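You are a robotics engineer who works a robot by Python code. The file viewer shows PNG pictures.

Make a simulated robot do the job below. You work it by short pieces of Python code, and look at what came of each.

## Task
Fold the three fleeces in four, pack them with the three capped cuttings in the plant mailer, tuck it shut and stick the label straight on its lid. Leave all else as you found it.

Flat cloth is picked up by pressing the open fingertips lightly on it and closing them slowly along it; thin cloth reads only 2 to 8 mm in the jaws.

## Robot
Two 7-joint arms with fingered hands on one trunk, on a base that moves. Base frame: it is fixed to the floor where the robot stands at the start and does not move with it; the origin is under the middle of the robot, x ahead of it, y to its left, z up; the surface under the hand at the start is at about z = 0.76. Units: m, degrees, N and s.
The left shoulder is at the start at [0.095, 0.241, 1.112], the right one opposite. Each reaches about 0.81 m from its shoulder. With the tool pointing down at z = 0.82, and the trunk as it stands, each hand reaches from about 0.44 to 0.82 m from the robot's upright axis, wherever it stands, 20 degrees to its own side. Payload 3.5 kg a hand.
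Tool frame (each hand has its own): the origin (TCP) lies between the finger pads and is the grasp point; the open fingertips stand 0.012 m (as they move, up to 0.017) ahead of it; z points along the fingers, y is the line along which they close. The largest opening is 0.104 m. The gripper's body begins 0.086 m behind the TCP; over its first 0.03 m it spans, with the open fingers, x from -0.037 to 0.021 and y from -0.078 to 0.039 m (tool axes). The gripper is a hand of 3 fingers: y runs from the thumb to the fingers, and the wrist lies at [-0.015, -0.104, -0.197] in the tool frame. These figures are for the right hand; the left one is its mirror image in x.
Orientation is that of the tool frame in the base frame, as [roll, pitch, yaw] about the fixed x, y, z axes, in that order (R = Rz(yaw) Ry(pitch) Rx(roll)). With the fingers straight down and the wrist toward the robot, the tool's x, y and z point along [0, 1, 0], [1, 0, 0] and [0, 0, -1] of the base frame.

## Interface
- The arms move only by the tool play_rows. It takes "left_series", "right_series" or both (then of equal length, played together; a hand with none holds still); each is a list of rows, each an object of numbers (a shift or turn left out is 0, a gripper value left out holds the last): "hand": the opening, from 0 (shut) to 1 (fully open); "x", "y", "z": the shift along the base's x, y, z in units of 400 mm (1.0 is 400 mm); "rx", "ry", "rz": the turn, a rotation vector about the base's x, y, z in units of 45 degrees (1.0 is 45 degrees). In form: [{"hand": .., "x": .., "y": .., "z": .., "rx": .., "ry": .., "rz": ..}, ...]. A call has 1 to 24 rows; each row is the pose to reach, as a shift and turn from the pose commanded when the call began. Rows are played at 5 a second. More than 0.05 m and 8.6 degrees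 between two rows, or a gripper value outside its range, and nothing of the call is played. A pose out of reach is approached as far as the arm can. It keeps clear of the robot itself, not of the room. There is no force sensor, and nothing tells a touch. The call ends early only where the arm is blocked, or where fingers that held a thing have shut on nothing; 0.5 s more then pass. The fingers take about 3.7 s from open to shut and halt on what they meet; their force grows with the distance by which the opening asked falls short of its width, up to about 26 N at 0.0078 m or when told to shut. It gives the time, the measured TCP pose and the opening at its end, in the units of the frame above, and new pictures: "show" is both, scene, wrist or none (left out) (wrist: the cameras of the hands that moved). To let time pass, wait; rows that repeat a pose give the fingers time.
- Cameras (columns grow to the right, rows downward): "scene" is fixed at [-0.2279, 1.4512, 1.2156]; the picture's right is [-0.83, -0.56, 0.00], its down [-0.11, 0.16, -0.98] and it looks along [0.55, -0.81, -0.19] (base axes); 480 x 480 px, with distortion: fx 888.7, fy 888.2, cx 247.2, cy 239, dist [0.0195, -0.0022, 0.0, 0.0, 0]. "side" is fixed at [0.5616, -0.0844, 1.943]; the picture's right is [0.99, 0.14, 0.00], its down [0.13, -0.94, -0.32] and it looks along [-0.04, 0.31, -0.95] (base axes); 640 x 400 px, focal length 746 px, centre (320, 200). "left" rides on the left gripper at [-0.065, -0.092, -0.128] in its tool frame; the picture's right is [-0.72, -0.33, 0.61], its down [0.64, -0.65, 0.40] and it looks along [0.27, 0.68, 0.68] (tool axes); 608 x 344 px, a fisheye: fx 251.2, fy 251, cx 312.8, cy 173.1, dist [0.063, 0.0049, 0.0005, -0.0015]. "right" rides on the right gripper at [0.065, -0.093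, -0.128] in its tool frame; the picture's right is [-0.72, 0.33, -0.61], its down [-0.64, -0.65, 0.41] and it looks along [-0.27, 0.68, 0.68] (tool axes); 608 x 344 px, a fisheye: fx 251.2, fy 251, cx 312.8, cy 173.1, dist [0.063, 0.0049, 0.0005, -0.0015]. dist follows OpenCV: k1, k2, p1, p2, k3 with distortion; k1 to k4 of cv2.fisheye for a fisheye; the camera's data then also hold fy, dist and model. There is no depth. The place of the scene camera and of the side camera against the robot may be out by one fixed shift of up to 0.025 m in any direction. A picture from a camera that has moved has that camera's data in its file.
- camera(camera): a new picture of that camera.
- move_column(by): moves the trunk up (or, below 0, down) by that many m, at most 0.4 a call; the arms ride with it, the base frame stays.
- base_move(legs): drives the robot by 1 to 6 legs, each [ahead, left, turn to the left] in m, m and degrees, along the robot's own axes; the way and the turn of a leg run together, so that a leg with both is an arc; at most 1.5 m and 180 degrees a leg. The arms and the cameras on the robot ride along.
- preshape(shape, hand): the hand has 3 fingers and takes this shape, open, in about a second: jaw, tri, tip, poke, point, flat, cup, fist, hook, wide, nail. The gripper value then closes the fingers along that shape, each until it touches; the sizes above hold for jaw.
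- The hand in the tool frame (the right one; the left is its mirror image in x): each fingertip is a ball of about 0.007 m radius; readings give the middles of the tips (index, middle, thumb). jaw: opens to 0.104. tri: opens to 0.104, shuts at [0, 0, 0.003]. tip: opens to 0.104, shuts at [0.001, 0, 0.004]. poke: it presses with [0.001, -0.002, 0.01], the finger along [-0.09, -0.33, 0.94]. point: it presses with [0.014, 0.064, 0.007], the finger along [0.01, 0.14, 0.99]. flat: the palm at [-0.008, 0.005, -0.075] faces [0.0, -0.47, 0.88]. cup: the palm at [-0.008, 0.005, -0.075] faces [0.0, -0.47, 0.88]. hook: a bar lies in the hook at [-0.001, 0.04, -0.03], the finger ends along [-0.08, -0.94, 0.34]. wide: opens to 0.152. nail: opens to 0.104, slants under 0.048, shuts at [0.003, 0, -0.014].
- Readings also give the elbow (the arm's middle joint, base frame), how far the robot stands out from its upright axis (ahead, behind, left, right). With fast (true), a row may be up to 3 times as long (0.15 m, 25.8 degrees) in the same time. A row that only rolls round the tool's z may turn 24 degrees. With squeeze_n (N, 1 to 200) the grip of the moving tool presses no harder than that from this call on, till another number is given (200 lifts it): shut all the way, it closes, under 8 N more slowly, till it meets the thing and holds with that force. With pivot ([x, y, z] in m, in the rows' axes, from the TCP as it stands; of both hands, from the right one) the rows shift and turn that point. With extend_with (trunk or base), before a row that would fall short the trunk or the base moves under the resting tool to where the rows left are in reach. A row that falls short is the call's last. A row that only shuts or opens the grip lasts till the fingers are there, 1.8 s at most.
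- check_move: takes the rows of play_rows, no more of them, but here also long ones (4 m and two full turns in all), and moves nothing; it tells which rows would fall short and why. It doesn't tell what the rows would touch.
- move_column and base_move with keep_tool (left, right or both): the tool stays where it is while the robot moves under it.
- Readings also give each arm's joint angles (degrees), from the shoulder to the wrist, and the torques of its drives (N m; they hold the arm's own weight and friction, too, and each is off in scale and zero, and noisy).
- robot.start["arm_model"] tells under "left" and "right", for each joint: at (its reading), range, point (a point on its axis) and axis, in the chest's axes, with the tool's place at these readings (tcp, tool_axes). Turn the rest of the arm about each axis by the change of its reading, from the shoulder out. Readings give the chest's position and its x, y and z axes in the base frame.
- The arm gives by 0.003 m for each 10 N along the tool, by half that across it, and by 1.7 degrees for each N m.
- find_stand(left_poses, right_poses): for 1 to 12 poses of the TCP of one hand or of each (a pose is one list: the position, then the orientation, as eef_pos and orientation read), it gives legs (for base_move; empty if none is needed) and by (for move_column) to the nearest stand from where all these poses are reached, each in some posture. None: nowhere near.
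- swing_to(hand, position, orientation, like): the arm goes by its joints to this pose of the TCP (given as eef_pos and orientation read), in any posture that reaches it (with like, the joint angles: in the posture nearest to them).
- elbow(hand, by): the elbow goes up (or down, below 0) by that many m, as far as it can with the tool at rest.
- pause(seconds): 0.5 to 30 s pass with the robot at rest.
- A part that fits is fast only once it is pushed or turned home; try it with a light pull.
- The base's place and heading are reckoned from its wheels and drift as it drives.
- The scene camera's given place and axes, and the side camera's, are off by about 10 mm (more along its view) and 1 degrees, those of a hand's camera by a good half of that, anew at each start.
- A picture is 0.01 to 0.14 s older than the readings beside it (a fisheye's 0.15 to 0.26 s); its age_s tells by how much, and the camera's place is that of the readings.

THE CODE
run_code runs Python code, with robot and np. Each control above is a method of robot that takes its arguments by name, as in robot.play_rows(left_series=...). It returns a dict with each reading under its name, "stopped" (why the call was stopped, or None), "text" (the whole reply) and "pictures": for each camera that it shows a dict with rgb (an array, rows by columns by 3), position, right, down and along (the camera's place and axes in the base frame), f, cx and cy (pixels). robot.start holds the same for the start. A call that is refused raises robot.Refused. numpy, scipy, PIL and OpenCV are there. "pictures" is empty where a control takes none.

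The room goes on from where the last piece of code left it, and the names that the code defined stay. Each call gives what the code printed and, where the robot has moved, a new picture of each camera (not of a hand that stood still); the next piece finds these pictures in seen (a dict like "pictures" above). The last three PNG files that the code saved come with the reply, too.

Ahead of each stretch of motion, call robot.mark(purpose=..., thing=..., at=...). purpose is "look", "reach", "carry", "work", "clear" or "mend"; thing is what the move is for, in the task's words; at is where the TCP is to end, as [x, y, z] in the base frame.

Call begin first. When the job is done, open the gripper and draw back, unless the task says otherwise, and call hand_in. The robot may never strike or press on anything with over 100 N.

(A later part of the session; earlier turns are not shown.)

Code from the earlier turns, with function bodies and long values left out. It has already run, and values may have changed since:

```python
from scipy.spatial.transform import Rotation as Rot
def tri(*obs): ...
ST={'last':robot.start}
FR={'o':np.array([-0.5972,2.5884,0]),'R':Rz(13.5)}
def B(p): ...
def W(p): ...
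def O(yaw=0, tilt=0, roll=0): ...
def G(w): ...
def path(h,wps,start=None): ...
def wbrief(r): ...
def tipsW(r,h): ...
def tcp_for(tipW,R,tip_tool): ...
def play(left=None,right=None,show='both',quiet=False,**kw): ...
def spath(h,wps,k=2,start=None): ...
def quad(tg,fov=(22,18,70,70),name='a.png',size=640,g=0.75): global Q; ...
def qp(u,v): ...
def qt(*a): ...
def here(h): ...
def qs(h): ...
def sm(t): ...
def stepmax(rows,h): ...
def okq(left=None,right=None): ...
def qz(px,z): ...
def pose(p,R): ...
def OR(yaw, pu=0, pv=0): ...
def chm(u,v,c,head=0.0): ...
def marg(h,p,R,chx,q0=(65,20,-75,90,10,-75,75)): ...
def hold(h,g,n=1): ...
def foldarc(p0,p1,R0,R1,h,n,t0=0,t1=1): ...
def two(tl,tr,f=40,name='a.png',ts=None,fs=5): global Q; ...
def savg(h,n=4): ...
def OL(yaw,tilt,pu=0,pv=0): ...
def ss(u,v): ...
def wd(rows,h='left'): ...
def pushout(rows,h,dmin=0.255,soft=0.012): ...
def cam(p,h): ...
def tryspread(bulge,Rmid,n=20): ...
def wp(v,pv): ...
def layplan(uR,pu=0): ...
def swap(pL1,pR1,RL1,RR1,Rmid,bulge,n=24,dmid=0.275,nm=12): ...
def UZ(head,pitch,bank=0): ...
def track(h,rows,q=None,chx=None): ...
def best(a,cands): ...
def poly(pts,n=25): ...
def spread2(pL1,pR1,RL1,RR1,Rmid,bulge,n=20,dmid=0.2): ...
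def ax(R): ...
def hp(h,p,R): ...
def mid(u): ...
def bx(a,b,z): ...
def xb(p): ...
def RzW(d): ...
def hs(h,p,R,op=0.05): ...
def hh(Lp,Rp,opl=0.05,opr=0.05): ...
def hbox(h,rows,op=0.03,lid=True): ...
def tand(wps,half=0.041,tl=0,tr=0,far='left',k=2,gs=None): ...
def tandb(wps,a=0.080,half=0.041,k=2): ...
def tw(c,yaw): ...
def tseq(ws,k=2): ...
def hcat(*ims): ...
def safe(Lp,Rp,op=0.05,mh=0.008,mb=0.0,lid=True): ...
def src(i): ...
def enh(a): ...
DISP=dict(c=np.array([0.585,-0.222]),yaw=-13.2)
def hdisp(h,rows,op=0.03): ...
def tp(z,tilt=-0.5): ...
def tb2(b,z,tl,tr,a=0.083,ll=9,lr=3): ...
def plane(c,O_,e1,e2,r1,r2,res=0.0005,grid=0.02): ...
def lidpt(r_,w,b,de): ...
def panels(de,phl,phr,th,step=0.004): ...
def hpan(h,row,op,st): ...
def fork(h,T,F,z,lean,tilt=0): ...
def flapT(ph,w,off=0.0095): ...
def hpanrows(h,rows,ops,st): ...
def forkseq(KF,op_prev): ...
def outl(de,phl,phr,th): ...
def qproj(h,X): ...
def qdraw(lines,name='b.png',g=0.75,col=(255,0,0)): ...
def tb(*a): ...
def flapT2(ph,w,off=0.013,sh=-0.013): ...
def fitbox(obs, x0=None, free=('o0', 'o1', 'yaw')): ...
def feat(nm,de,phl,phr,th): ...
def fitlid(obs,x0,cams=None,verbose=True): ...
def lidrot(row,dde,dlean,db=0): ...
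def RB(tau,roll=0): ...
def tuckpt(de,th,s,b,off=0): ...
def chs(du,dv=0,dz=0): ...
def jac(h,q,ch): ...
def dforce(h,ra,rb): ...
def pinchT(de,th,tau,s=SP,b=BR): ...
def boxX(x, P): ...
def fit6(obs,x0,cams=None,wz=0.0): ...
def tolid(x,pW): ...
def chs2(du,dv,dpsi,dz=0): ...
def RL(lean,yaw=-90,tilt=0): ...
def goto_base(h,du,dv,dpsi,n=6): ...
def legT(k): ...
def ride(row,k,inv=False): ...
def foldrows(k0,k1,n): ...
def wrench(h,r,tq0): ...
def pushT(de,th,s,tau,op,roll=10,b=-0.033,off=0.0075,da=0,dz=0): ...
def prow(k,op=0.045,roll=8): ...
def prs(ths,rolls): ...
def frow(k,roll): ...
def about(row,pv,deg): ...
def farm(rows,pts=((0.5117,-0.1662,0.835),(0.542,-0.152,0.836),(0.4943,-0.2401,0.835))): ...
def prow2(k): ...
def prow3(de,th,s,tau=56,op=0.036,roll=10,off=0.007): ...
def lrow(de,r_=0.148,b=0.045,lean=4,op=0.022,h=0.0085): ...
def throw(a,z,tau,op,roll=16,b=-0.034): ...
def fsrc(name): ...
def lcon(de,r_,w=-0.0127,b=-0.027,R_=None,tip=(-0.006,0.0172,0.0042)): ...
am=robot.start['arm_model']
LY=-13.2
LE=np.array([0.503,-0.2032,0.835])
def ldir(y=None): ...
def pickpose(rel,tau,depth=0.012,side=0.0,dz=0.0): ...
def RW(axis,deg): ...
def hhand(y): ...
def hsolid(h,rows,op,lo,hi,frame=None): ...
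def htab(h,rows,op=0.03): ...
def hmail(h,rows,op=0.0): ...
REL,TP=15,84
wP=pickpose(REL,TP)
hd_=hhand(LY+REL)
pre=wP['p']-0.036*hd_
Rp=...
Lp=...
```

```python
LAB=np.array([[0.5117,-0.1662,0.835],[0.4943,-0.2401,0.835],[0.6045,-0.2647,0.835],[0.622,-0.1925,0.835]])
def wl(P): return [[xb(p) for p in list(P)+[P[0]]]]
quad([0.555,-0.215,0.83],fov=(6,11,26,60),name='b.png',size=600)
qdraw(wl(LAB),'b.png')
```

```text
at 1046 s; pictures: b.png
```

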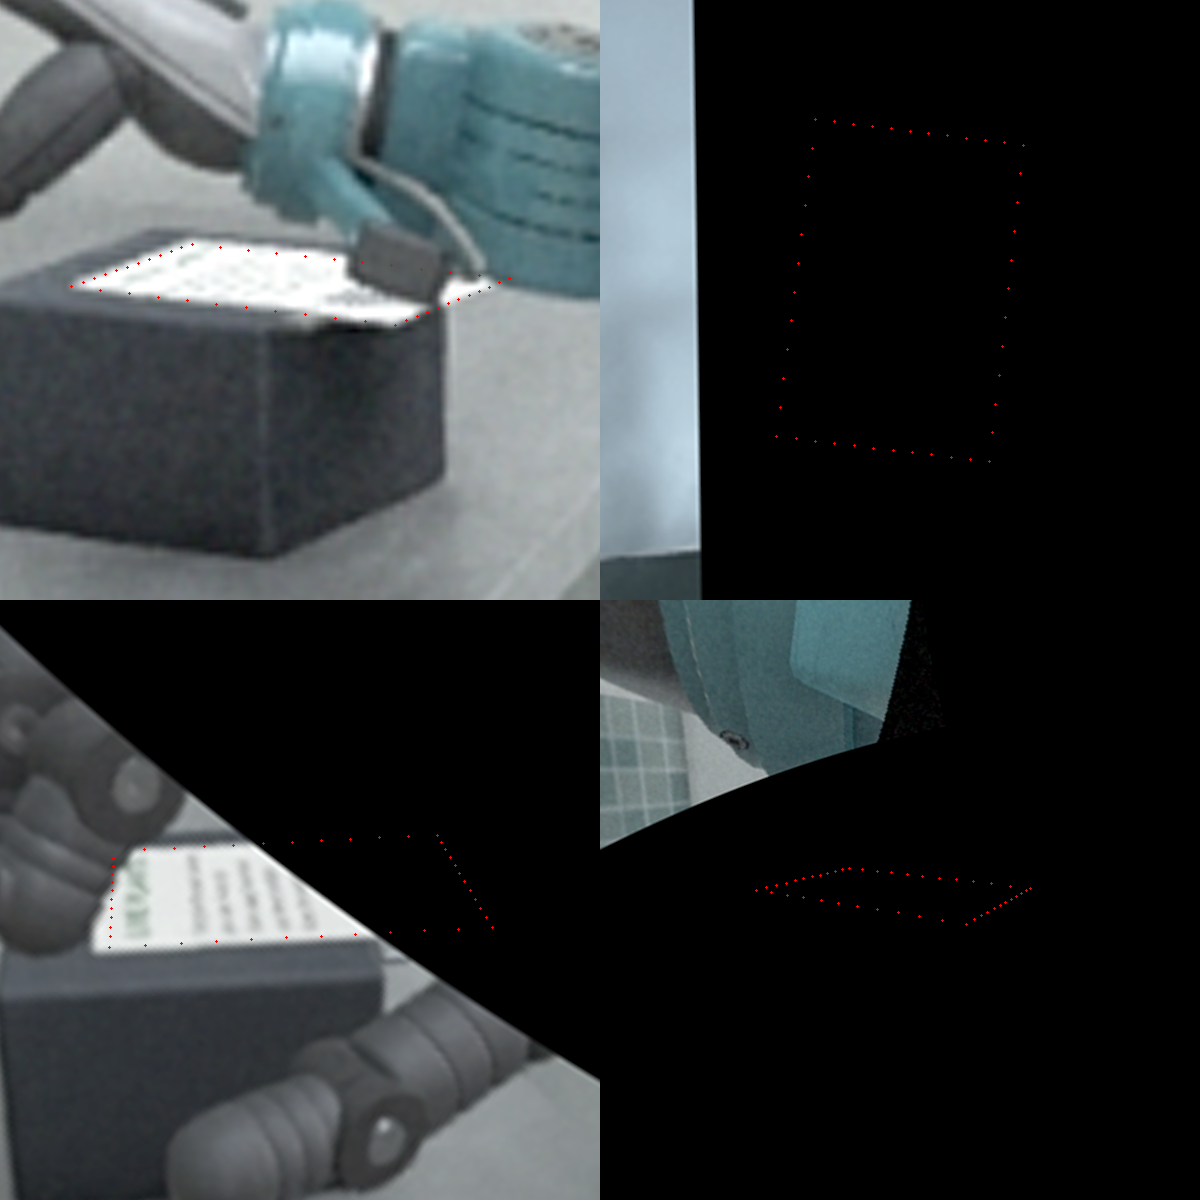

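```python
robot.mark(purpose='reach',thing='label',at=list(Rp[-1][0]))
r=play(Lp,Rp,show='none',quiet=True); print(r.get('bad')); wbrief(r)
quad([0.515,-0.205,0.83],fov=(7,11,26,70),name='a.png',size=800)
qdraw(wl(LAB),'b.png')
```

```text
None
  left W [0.8219 0.1145 0.9544] err [ 0.     -0.0005 -0.0006] w 0.0045 tips [[-0.0055, 0.0092, 0.0043], [0.0112, 0.0092, 0.0043], [0.0006, -0.0101, 0.0037]] tq [12.64, -2.81, 5.8, -1.1, 0.49, -0.24, 0.04] elb [0.61 0.39 1.2 ]
  right W [ 0.4747 -0.207   0.8355] err [-0.0005  0.      0.0001] w 0.0299 tips [[0.0061, 0.0222, 0.0043], [-0.0112, 0.0227, 0.0043], [-0.0008, -0.0233, 0.0038]] tq [2.72, 4.27, 2.3, 4.39, -0.29, -0.58, 0.02] elb [ 0.15 -0.42  0.92]
at 1049 s; pictures: scene, right, left, side, a.png, b.png
```

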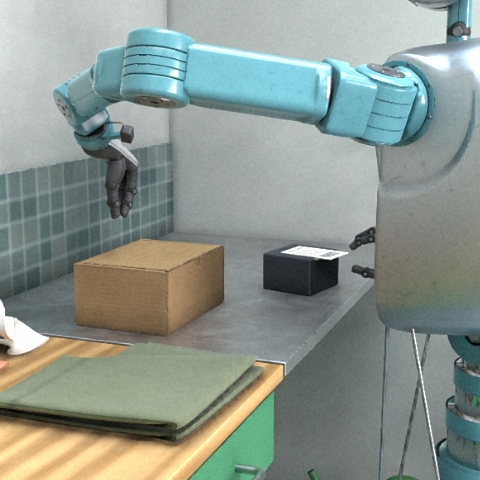

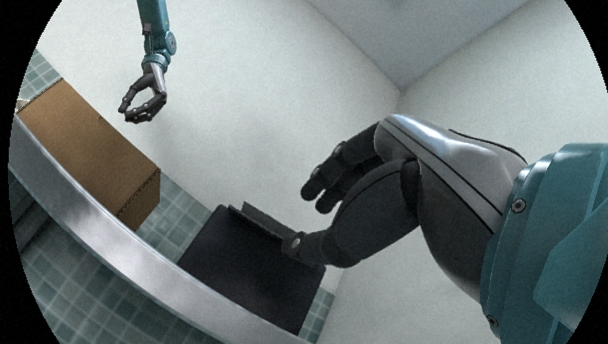

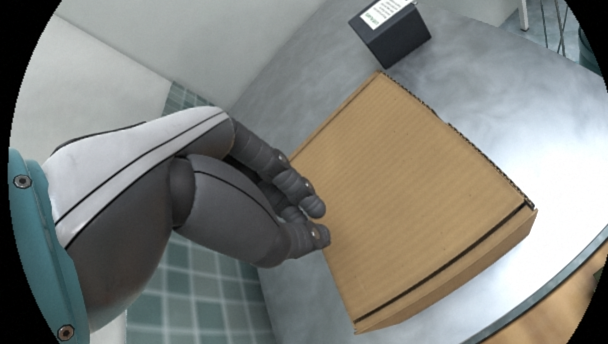

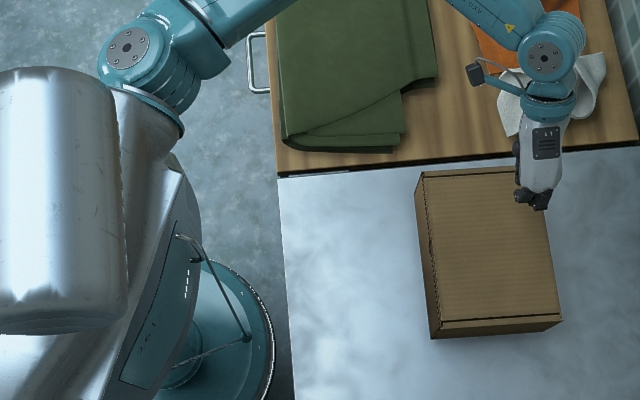

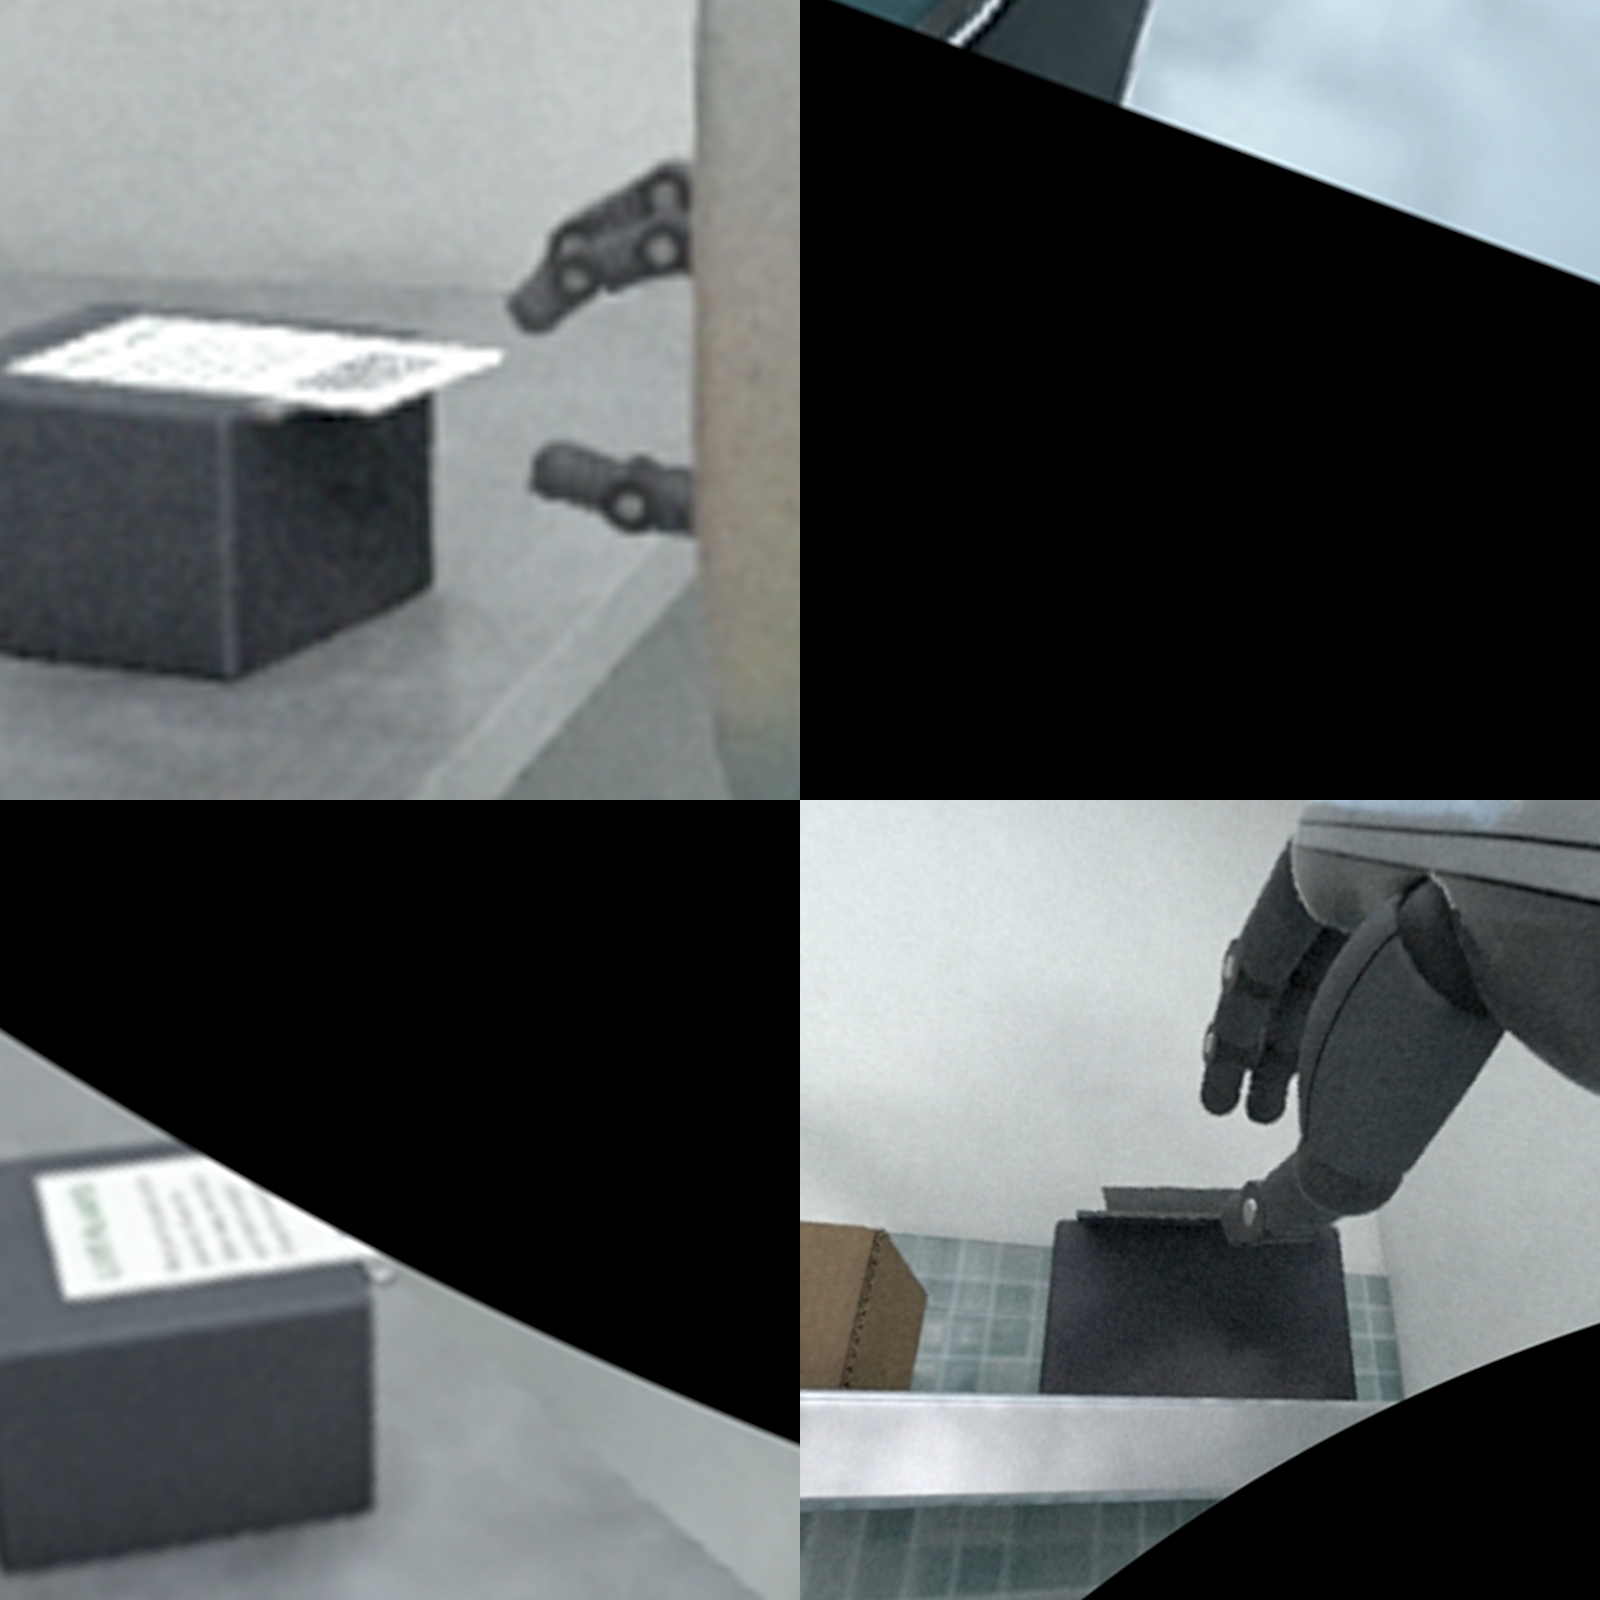

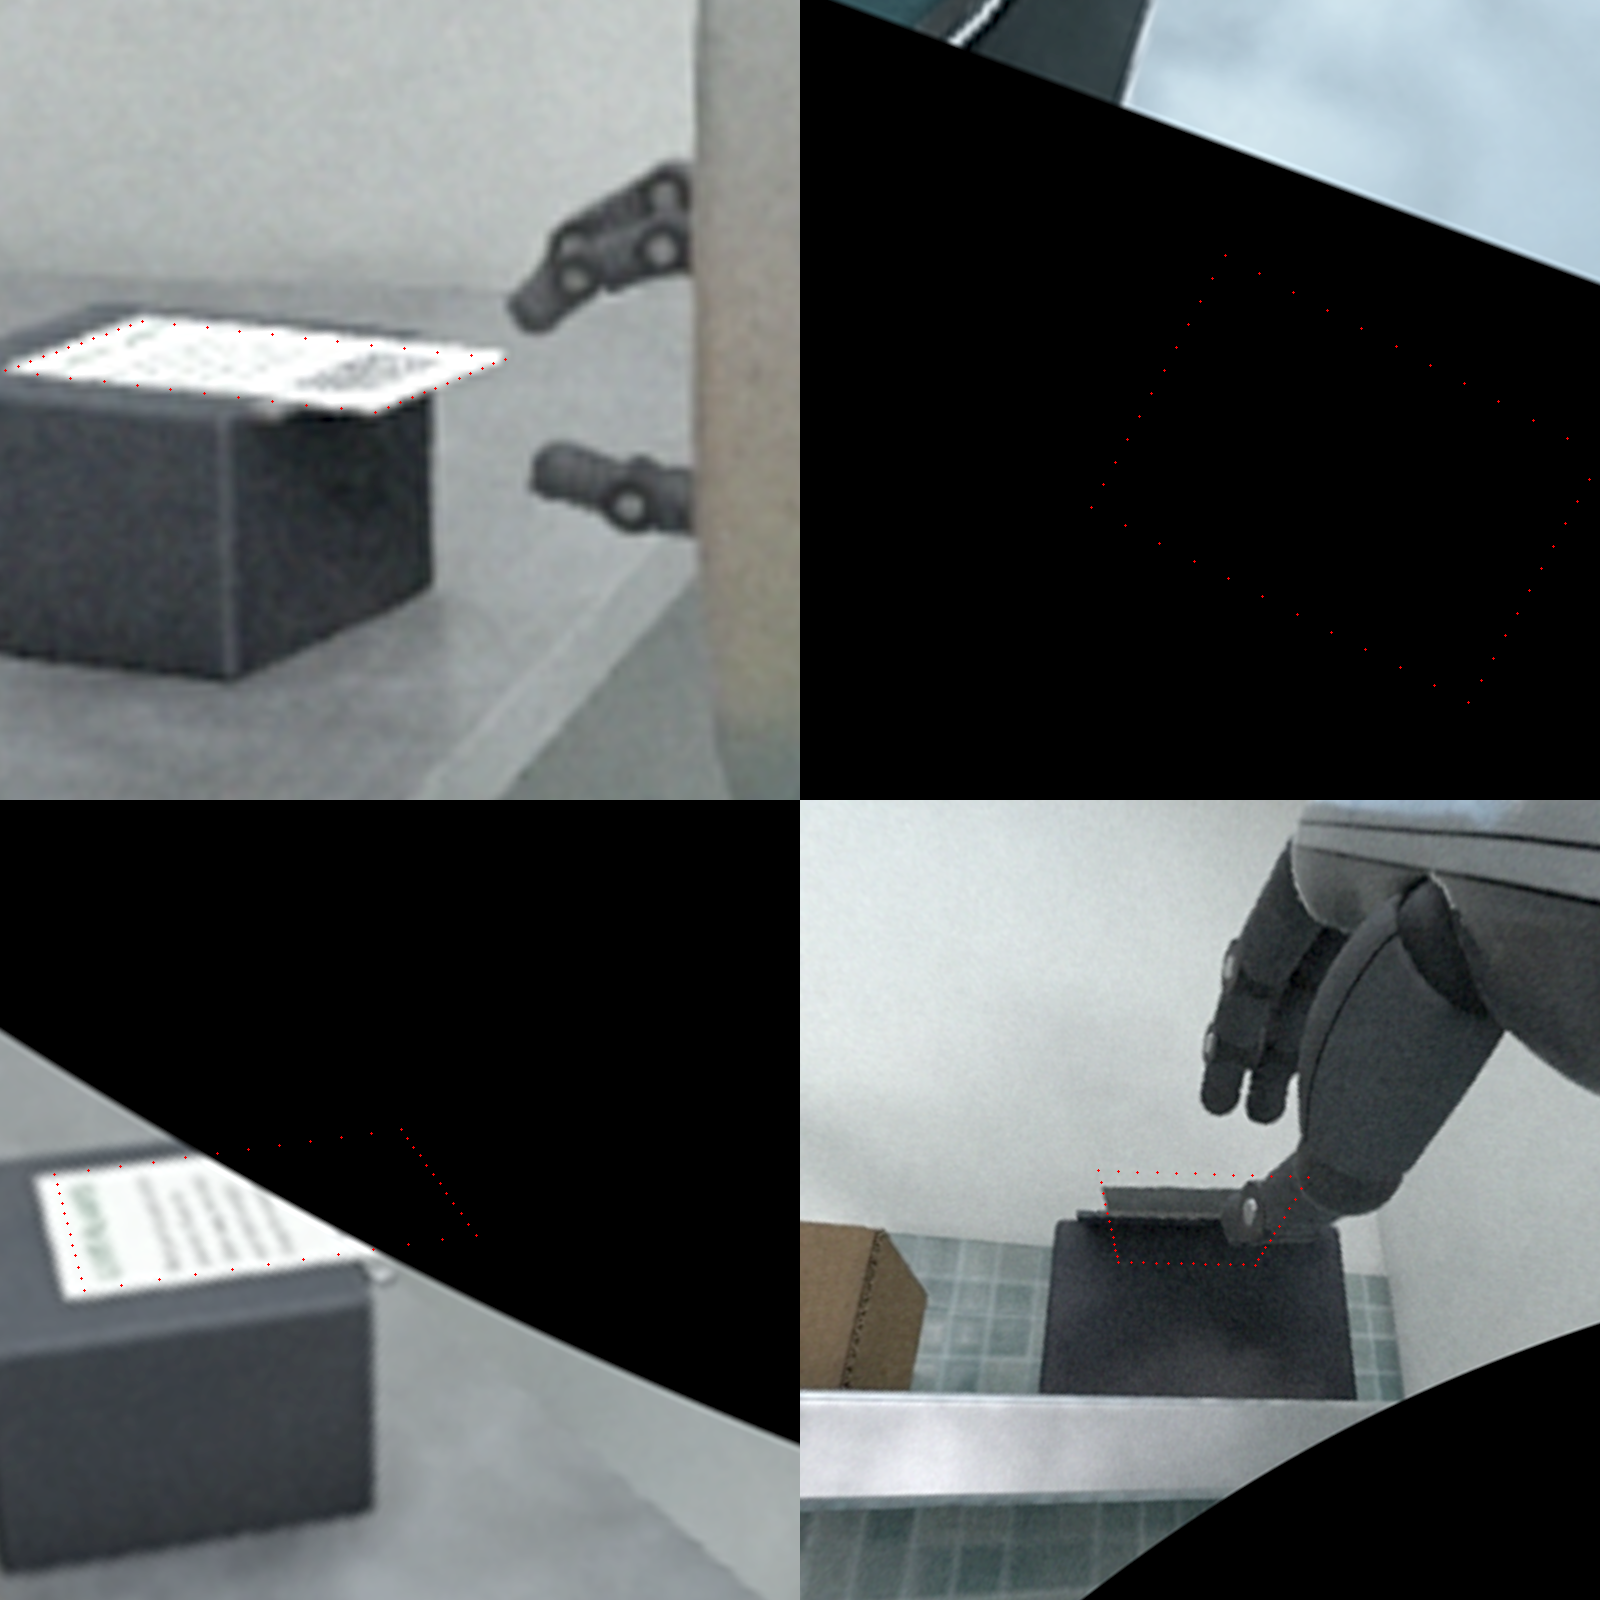

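```python
print(fsrc('qt'),fsrc('qz'),fsrc('qproj'),fsrc('snap'))
quad([0.512,-0.195,0.83],fov=(4.6,11,22,36),name='a.png',size=900)
tp=tipsW(r,'right'); print(np.round(tp,4))
for h in('scene','right'): print(h,qproj(h,np.array(tp))[0].round(0))
```

```text
code70: def qt(*a): return tri(*[qp(*x) for x in a])
 code91: def qz(px,z):
    c,u,v=qp(*px); return onz(c,u,v,z)
 code411: def qproj(h,X):
    c,f=Q[h]; size=Q['size']; t=Q['tg']-c['position']; t=t/np.linalg.norm(t); rr=np.cross(t,[0,0,1.]); rr/=np.linalg.norm(rr); dd=np.cross(t,rr)
    d=np.atleast_2d(X)-c['position']; z=d@t; k=np.tan(np.radians(f/2))
    return np.stack([((d@rr)/z/k+1)/2*(size-1),((d@dd)/z/k+1)/2*(size-1)],1),z
 code18: def snap(h): return cam(robot.camera(camera=h)['pictures'][h],h)

[[ 0.4811 -0.2008  0.8572]
 [ 0.4818 -0.2181  0.8576]
 [ 0.4761 -0.2077  0.8119]]
scene [[652. 281.]
 [673. 257.]
 [692. 557.]]
right [[545. 192.]
 [658. 209.]
 [621. 482.]]
at 1049 s; pictures: a.png
```

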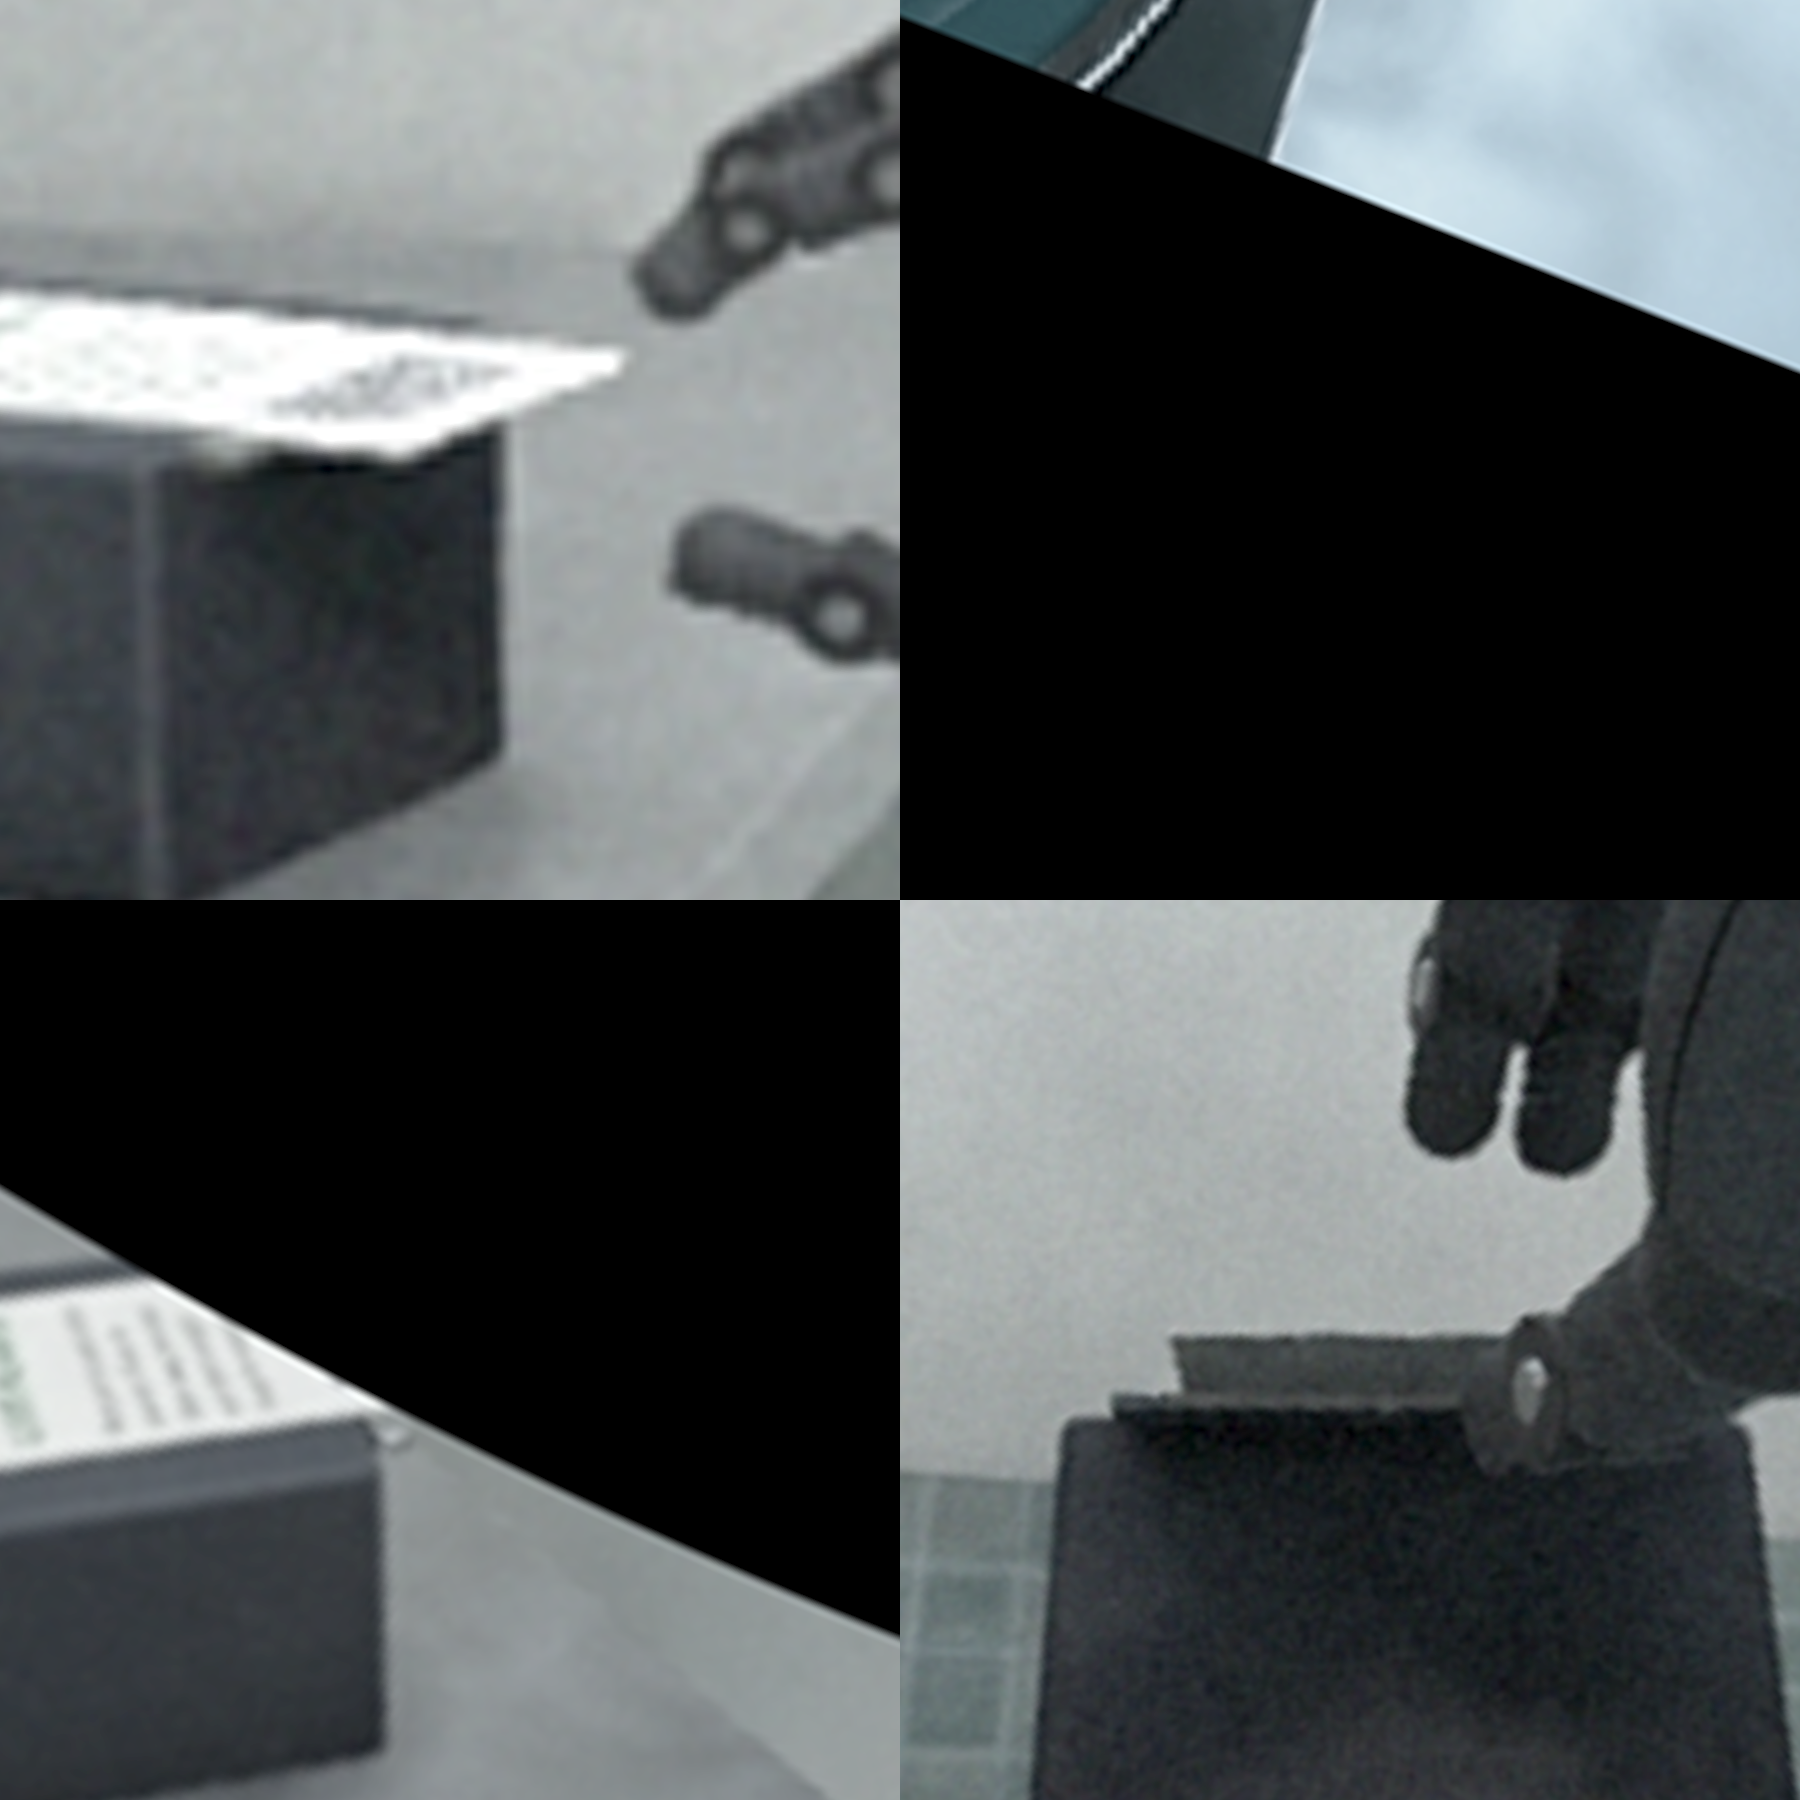

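```python
print(fsrc('qp'))
print('index raw',qt(((680,279),),((1452,1111),)) if False else '')
def T2(*px): return tri(*[qp(*p) for p in px])
try:
    print('index',T2((680,279),(1452,1111)))
except Exception as e: print(e)
```

```text
code70: def qp(u,v):
    n=Q['size'];h=[['scene','side'],['left','right']][int(v//n)][int(u//n)];c,f=Q[h]
    return pray(c,Q['tg'],f,n,u%n,v%n)

index raw 
index (array([ 0.4787, -0.2021,  0.8554]), [0.0026, 0.0026])
at 1049 s; pictures: none, as the robot has not moved
```

```python
so=np.array([29,-3]); ro=np.array([6,19])
def T2c(a,b,k=1): return T2(np.array(a)-so,np.array(b)-k*ro)
for k in (0,1):
    c1=T2c((398,460),(1170,1337),k); print('L1',c1)
    bar=T2c((235,462),(1113,1405),k); print('bar',bar)
    print('disp top FL',T2c((150,465),(1064,1420),k))
z1=T2c((398,460),(1170,1337),1)[0][2]
print('L2',qz(tuple(np.array((630,352))-so),z1),'edge',qz(tuple(np.array((1500,1335))-ro),z1))
print('L1 scene only',[qz(tuple(np.array((398,460))-so),z) for z in(0.833,0.835,0.837)])
```

```text
L1 (array([ 0.5185, -0.1688,  0.8326]), [0.0007, 0.0007])
bar (array([ 0.5433, -0.1632,  0.8312]), [0.0016, 0.0016])
disp top FL (array([ 0.5547, -0.1559,  0.8318]), [0.0015, 0.0015])
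L1 (array([ 0.5175, -0.1672,  0.834 ]), [0.0005, 0.0005])
bar (array([ 0.5423, -0.1615,  0.8328]), [0.0004, 0.0004])
disp top FL (array([ 0.5536, -0.1542,  0.8335]), [0.0002, 0.0002])
L2 [ 0.5012 -0.2514  0.834 ] edge [ 0.5031 -0.2151  0.834 ]
L1 scene only [array([ 0.5183, -0.1696,  0.833 ]), array([ 0.5161, -0.1609,  0.835 ]), array([ 0.5138, -0.1523,  0.837 ])]
at 1049 s; pictures: none, as the robot has not moved
```

```python
LE=np.array([0.5091,-0.2045,0.8342])
wP=pickpose(REL,TP,depth=0.0097)
Rp=path('right',[dict(p=wP['p'],R=wP['R'],n=4,g0=G(0.03),g1=G(0.016))])
Rp+=[(Rp[-1][0],Rp[-1][1],0.0)]
print(wP['p'],okq(None,Rp),htab('right',Rp))
robot.mark(purpose='reach',thing='label',at=list(Rp[-1][0]))
r=play(None,Rp,show='none',quiet=True,squeeze_n=15); print(r.get('bad')); wbrief(r)
quad([0.54,-0.205,0.83],fov=(6,11,22,50),name='a.png',size=800)
```

```text
[ 0.5151 -0.2068  0.8346] (True, '') [0.031 0.029 0.023 0.022 0.022]
None
  left W [0.823  0.115  0.9541] err [ 0.001   0.0003 -0.0009] w 0.0045 tips [[-0.0055, 0.0092, 0.0043], [0.0112, 0.0092, 0.0043], [0.0006, -0.0101, 0.0037]] tq [13.14, -2.69, 5.78, -0.99, 0.48, -0.23, 0.05] elb [0.61 0.39 1.2 ]
  right W [ 0.5156 -0.2067  0.8347] err [0.0005 0.0003 0.0001] w 0.0 tips [[0.0054, 0.0061, 0.0043], [-0.0119, 0.0063, 0.004], [0.0001, -0.0047, 0.002]] tq [3.48, 3.11, 1.93, 3.75, -0.22, -0.46, 0.11] elb [ 0.17 -0.41  0.92]
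at 1052 s; pictures: scene, right, side, a.png
```

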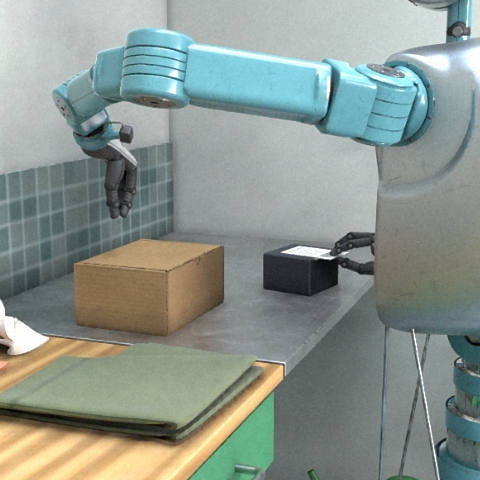

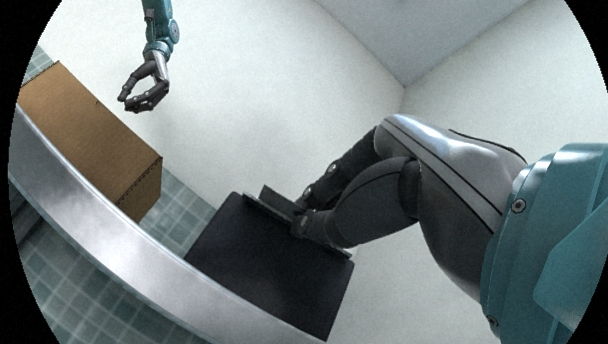

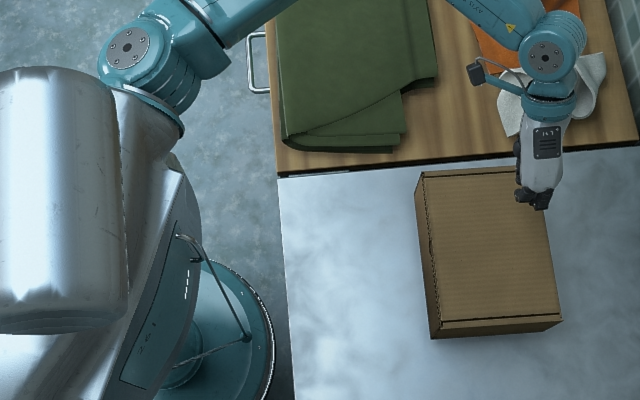

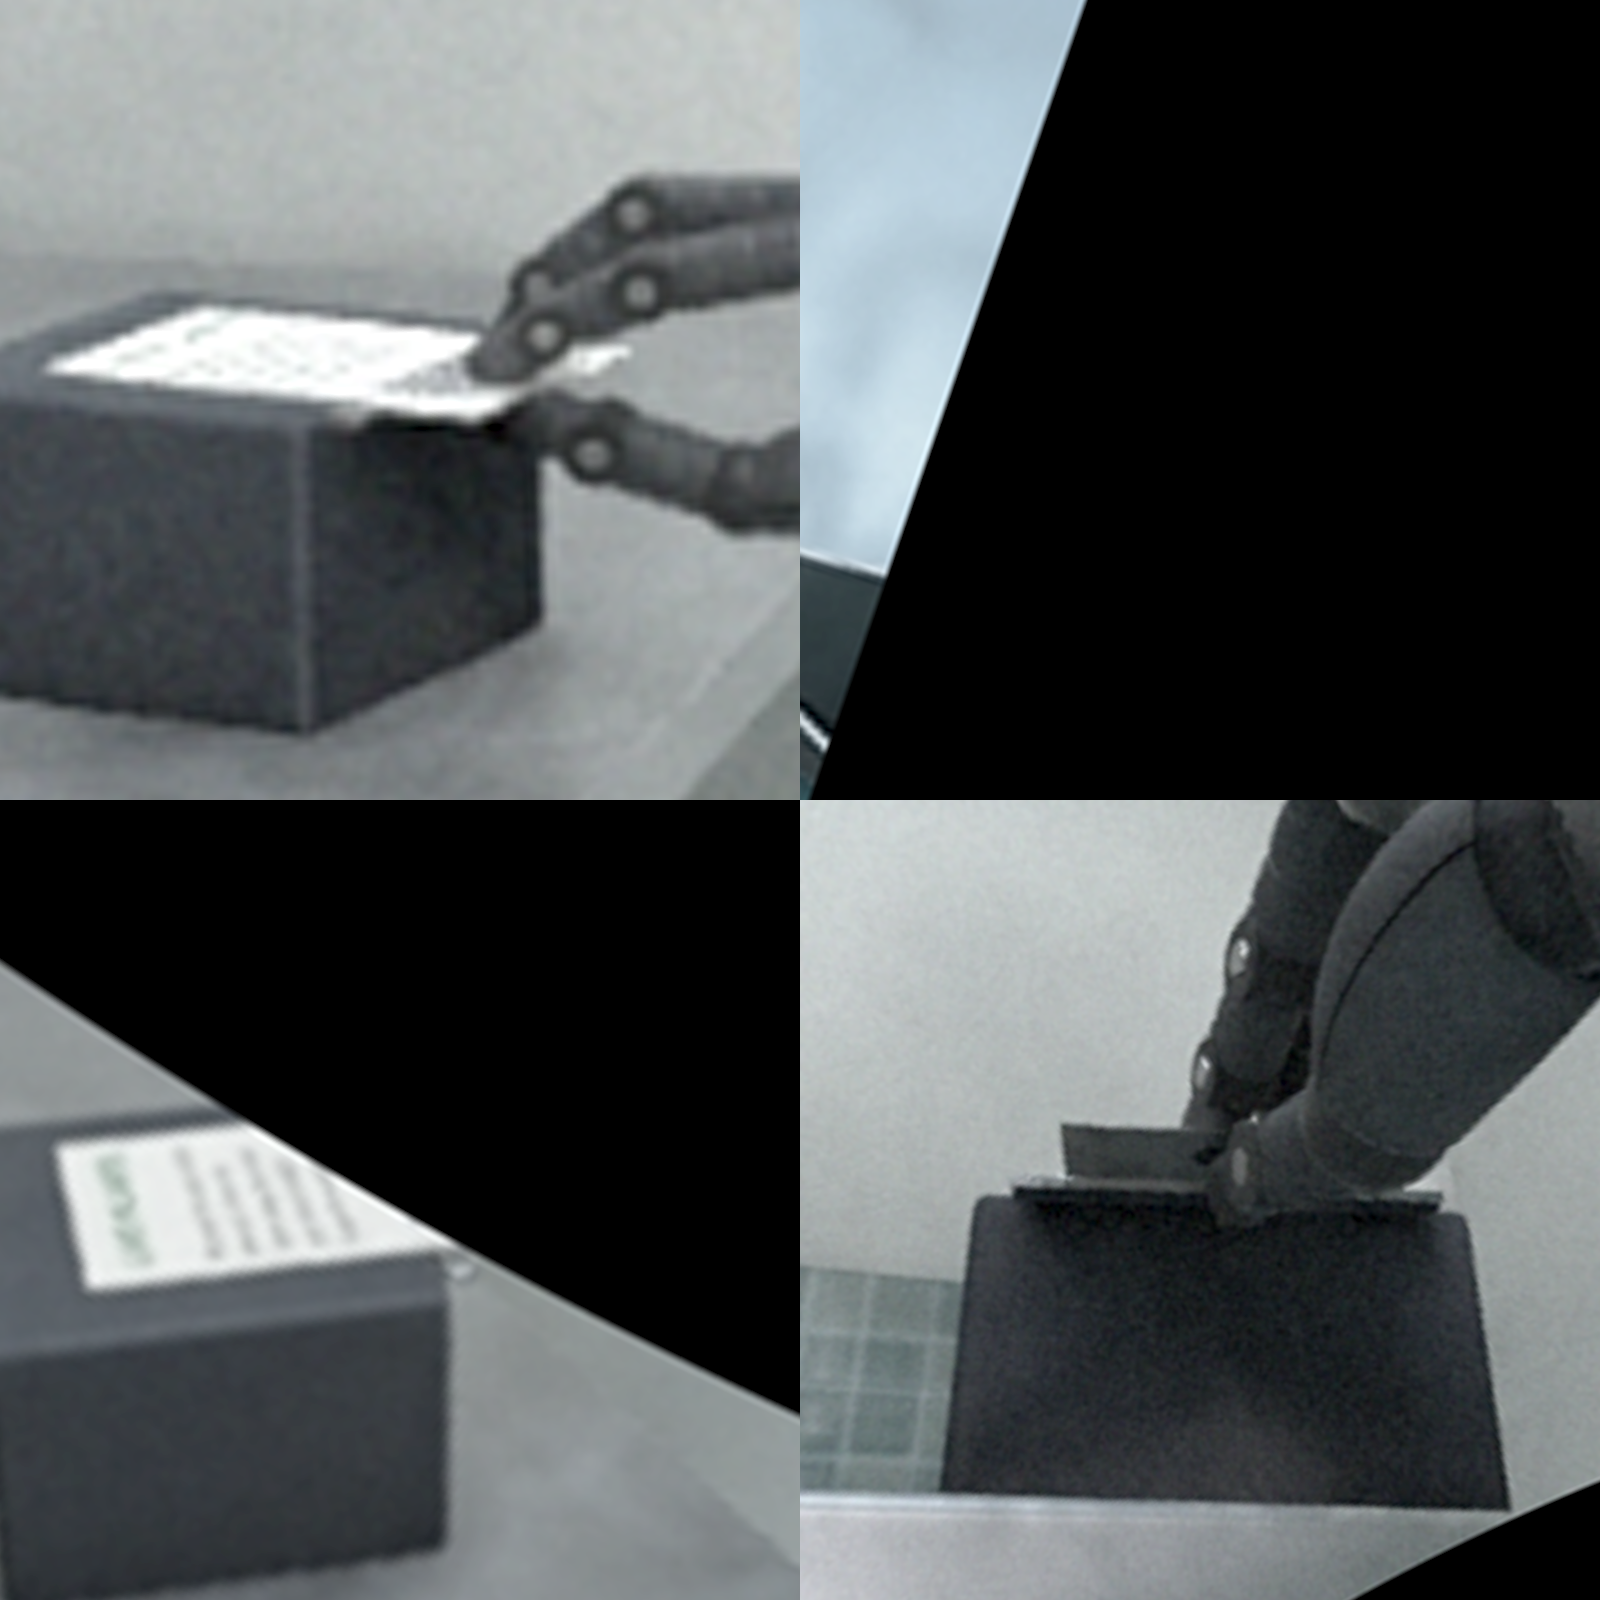

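```python
d_,l_=ldir()
tq2=np.array(ST['last']['right_joint torques'])
R1_=RW(l_,5)*wP['R']
print(ax(R1_)[2],ax(wP['R'])[2])
Rp=path('right',[dict(p=wP['p']-0.012*d_+[0,0,0.016],R=R1_,n=4)])
robot.mark(purpose='work',thing='label',at=list(Rp[-1][0]))
r=play(None,Rp,show='none',quiet=True); print(r.get('bad')); wbrief(r); print(wrench('right',r,tq2))
quad([0.54,-0.205,0.83],fov=(6,11,22,50),name='a.png',size=800)
```

```text
[ 0.9816  0.0342 -0.1879] [ 0.994   0.0312 -0.1045]
None
  left W [0.8226 0.1149 0.9544] err [ 0.0006  0.0001 -0.0006] w 0.0045 tips [[-0.0055, 0.0092, 0.0043], [0.0112, 0.0092, 0.0043], [0.0006, -0.0101, 0.0037]] tq [13.21, -2.64, 5.76, -0.94, 0.45, -0.25, 0.05] elb [0.61 0.39 1.2 ]
  right W [ 0.503  -0.2034  0.8504] err [-0.0005  0.0006 -0.0002] w 0.0 tips [[0.0053, 0.0051, 0.0033], [-0.0106, 0.0052, 0.0043], [0.0001, -0.0047, 0.002]] tq [3.56, 4.16, 2.47, 4.59, -0.52, -0.75, 0.15] elb [ 0.16 -0.42  0.93]
(array([-1.9 , -0.91,  1.67]), array([ 0.08,  1.05,  0.54,  0.84, -0.3 , -0.29,  0.04]))
at 1053 s; pictures: scene, right, side, a.png
```

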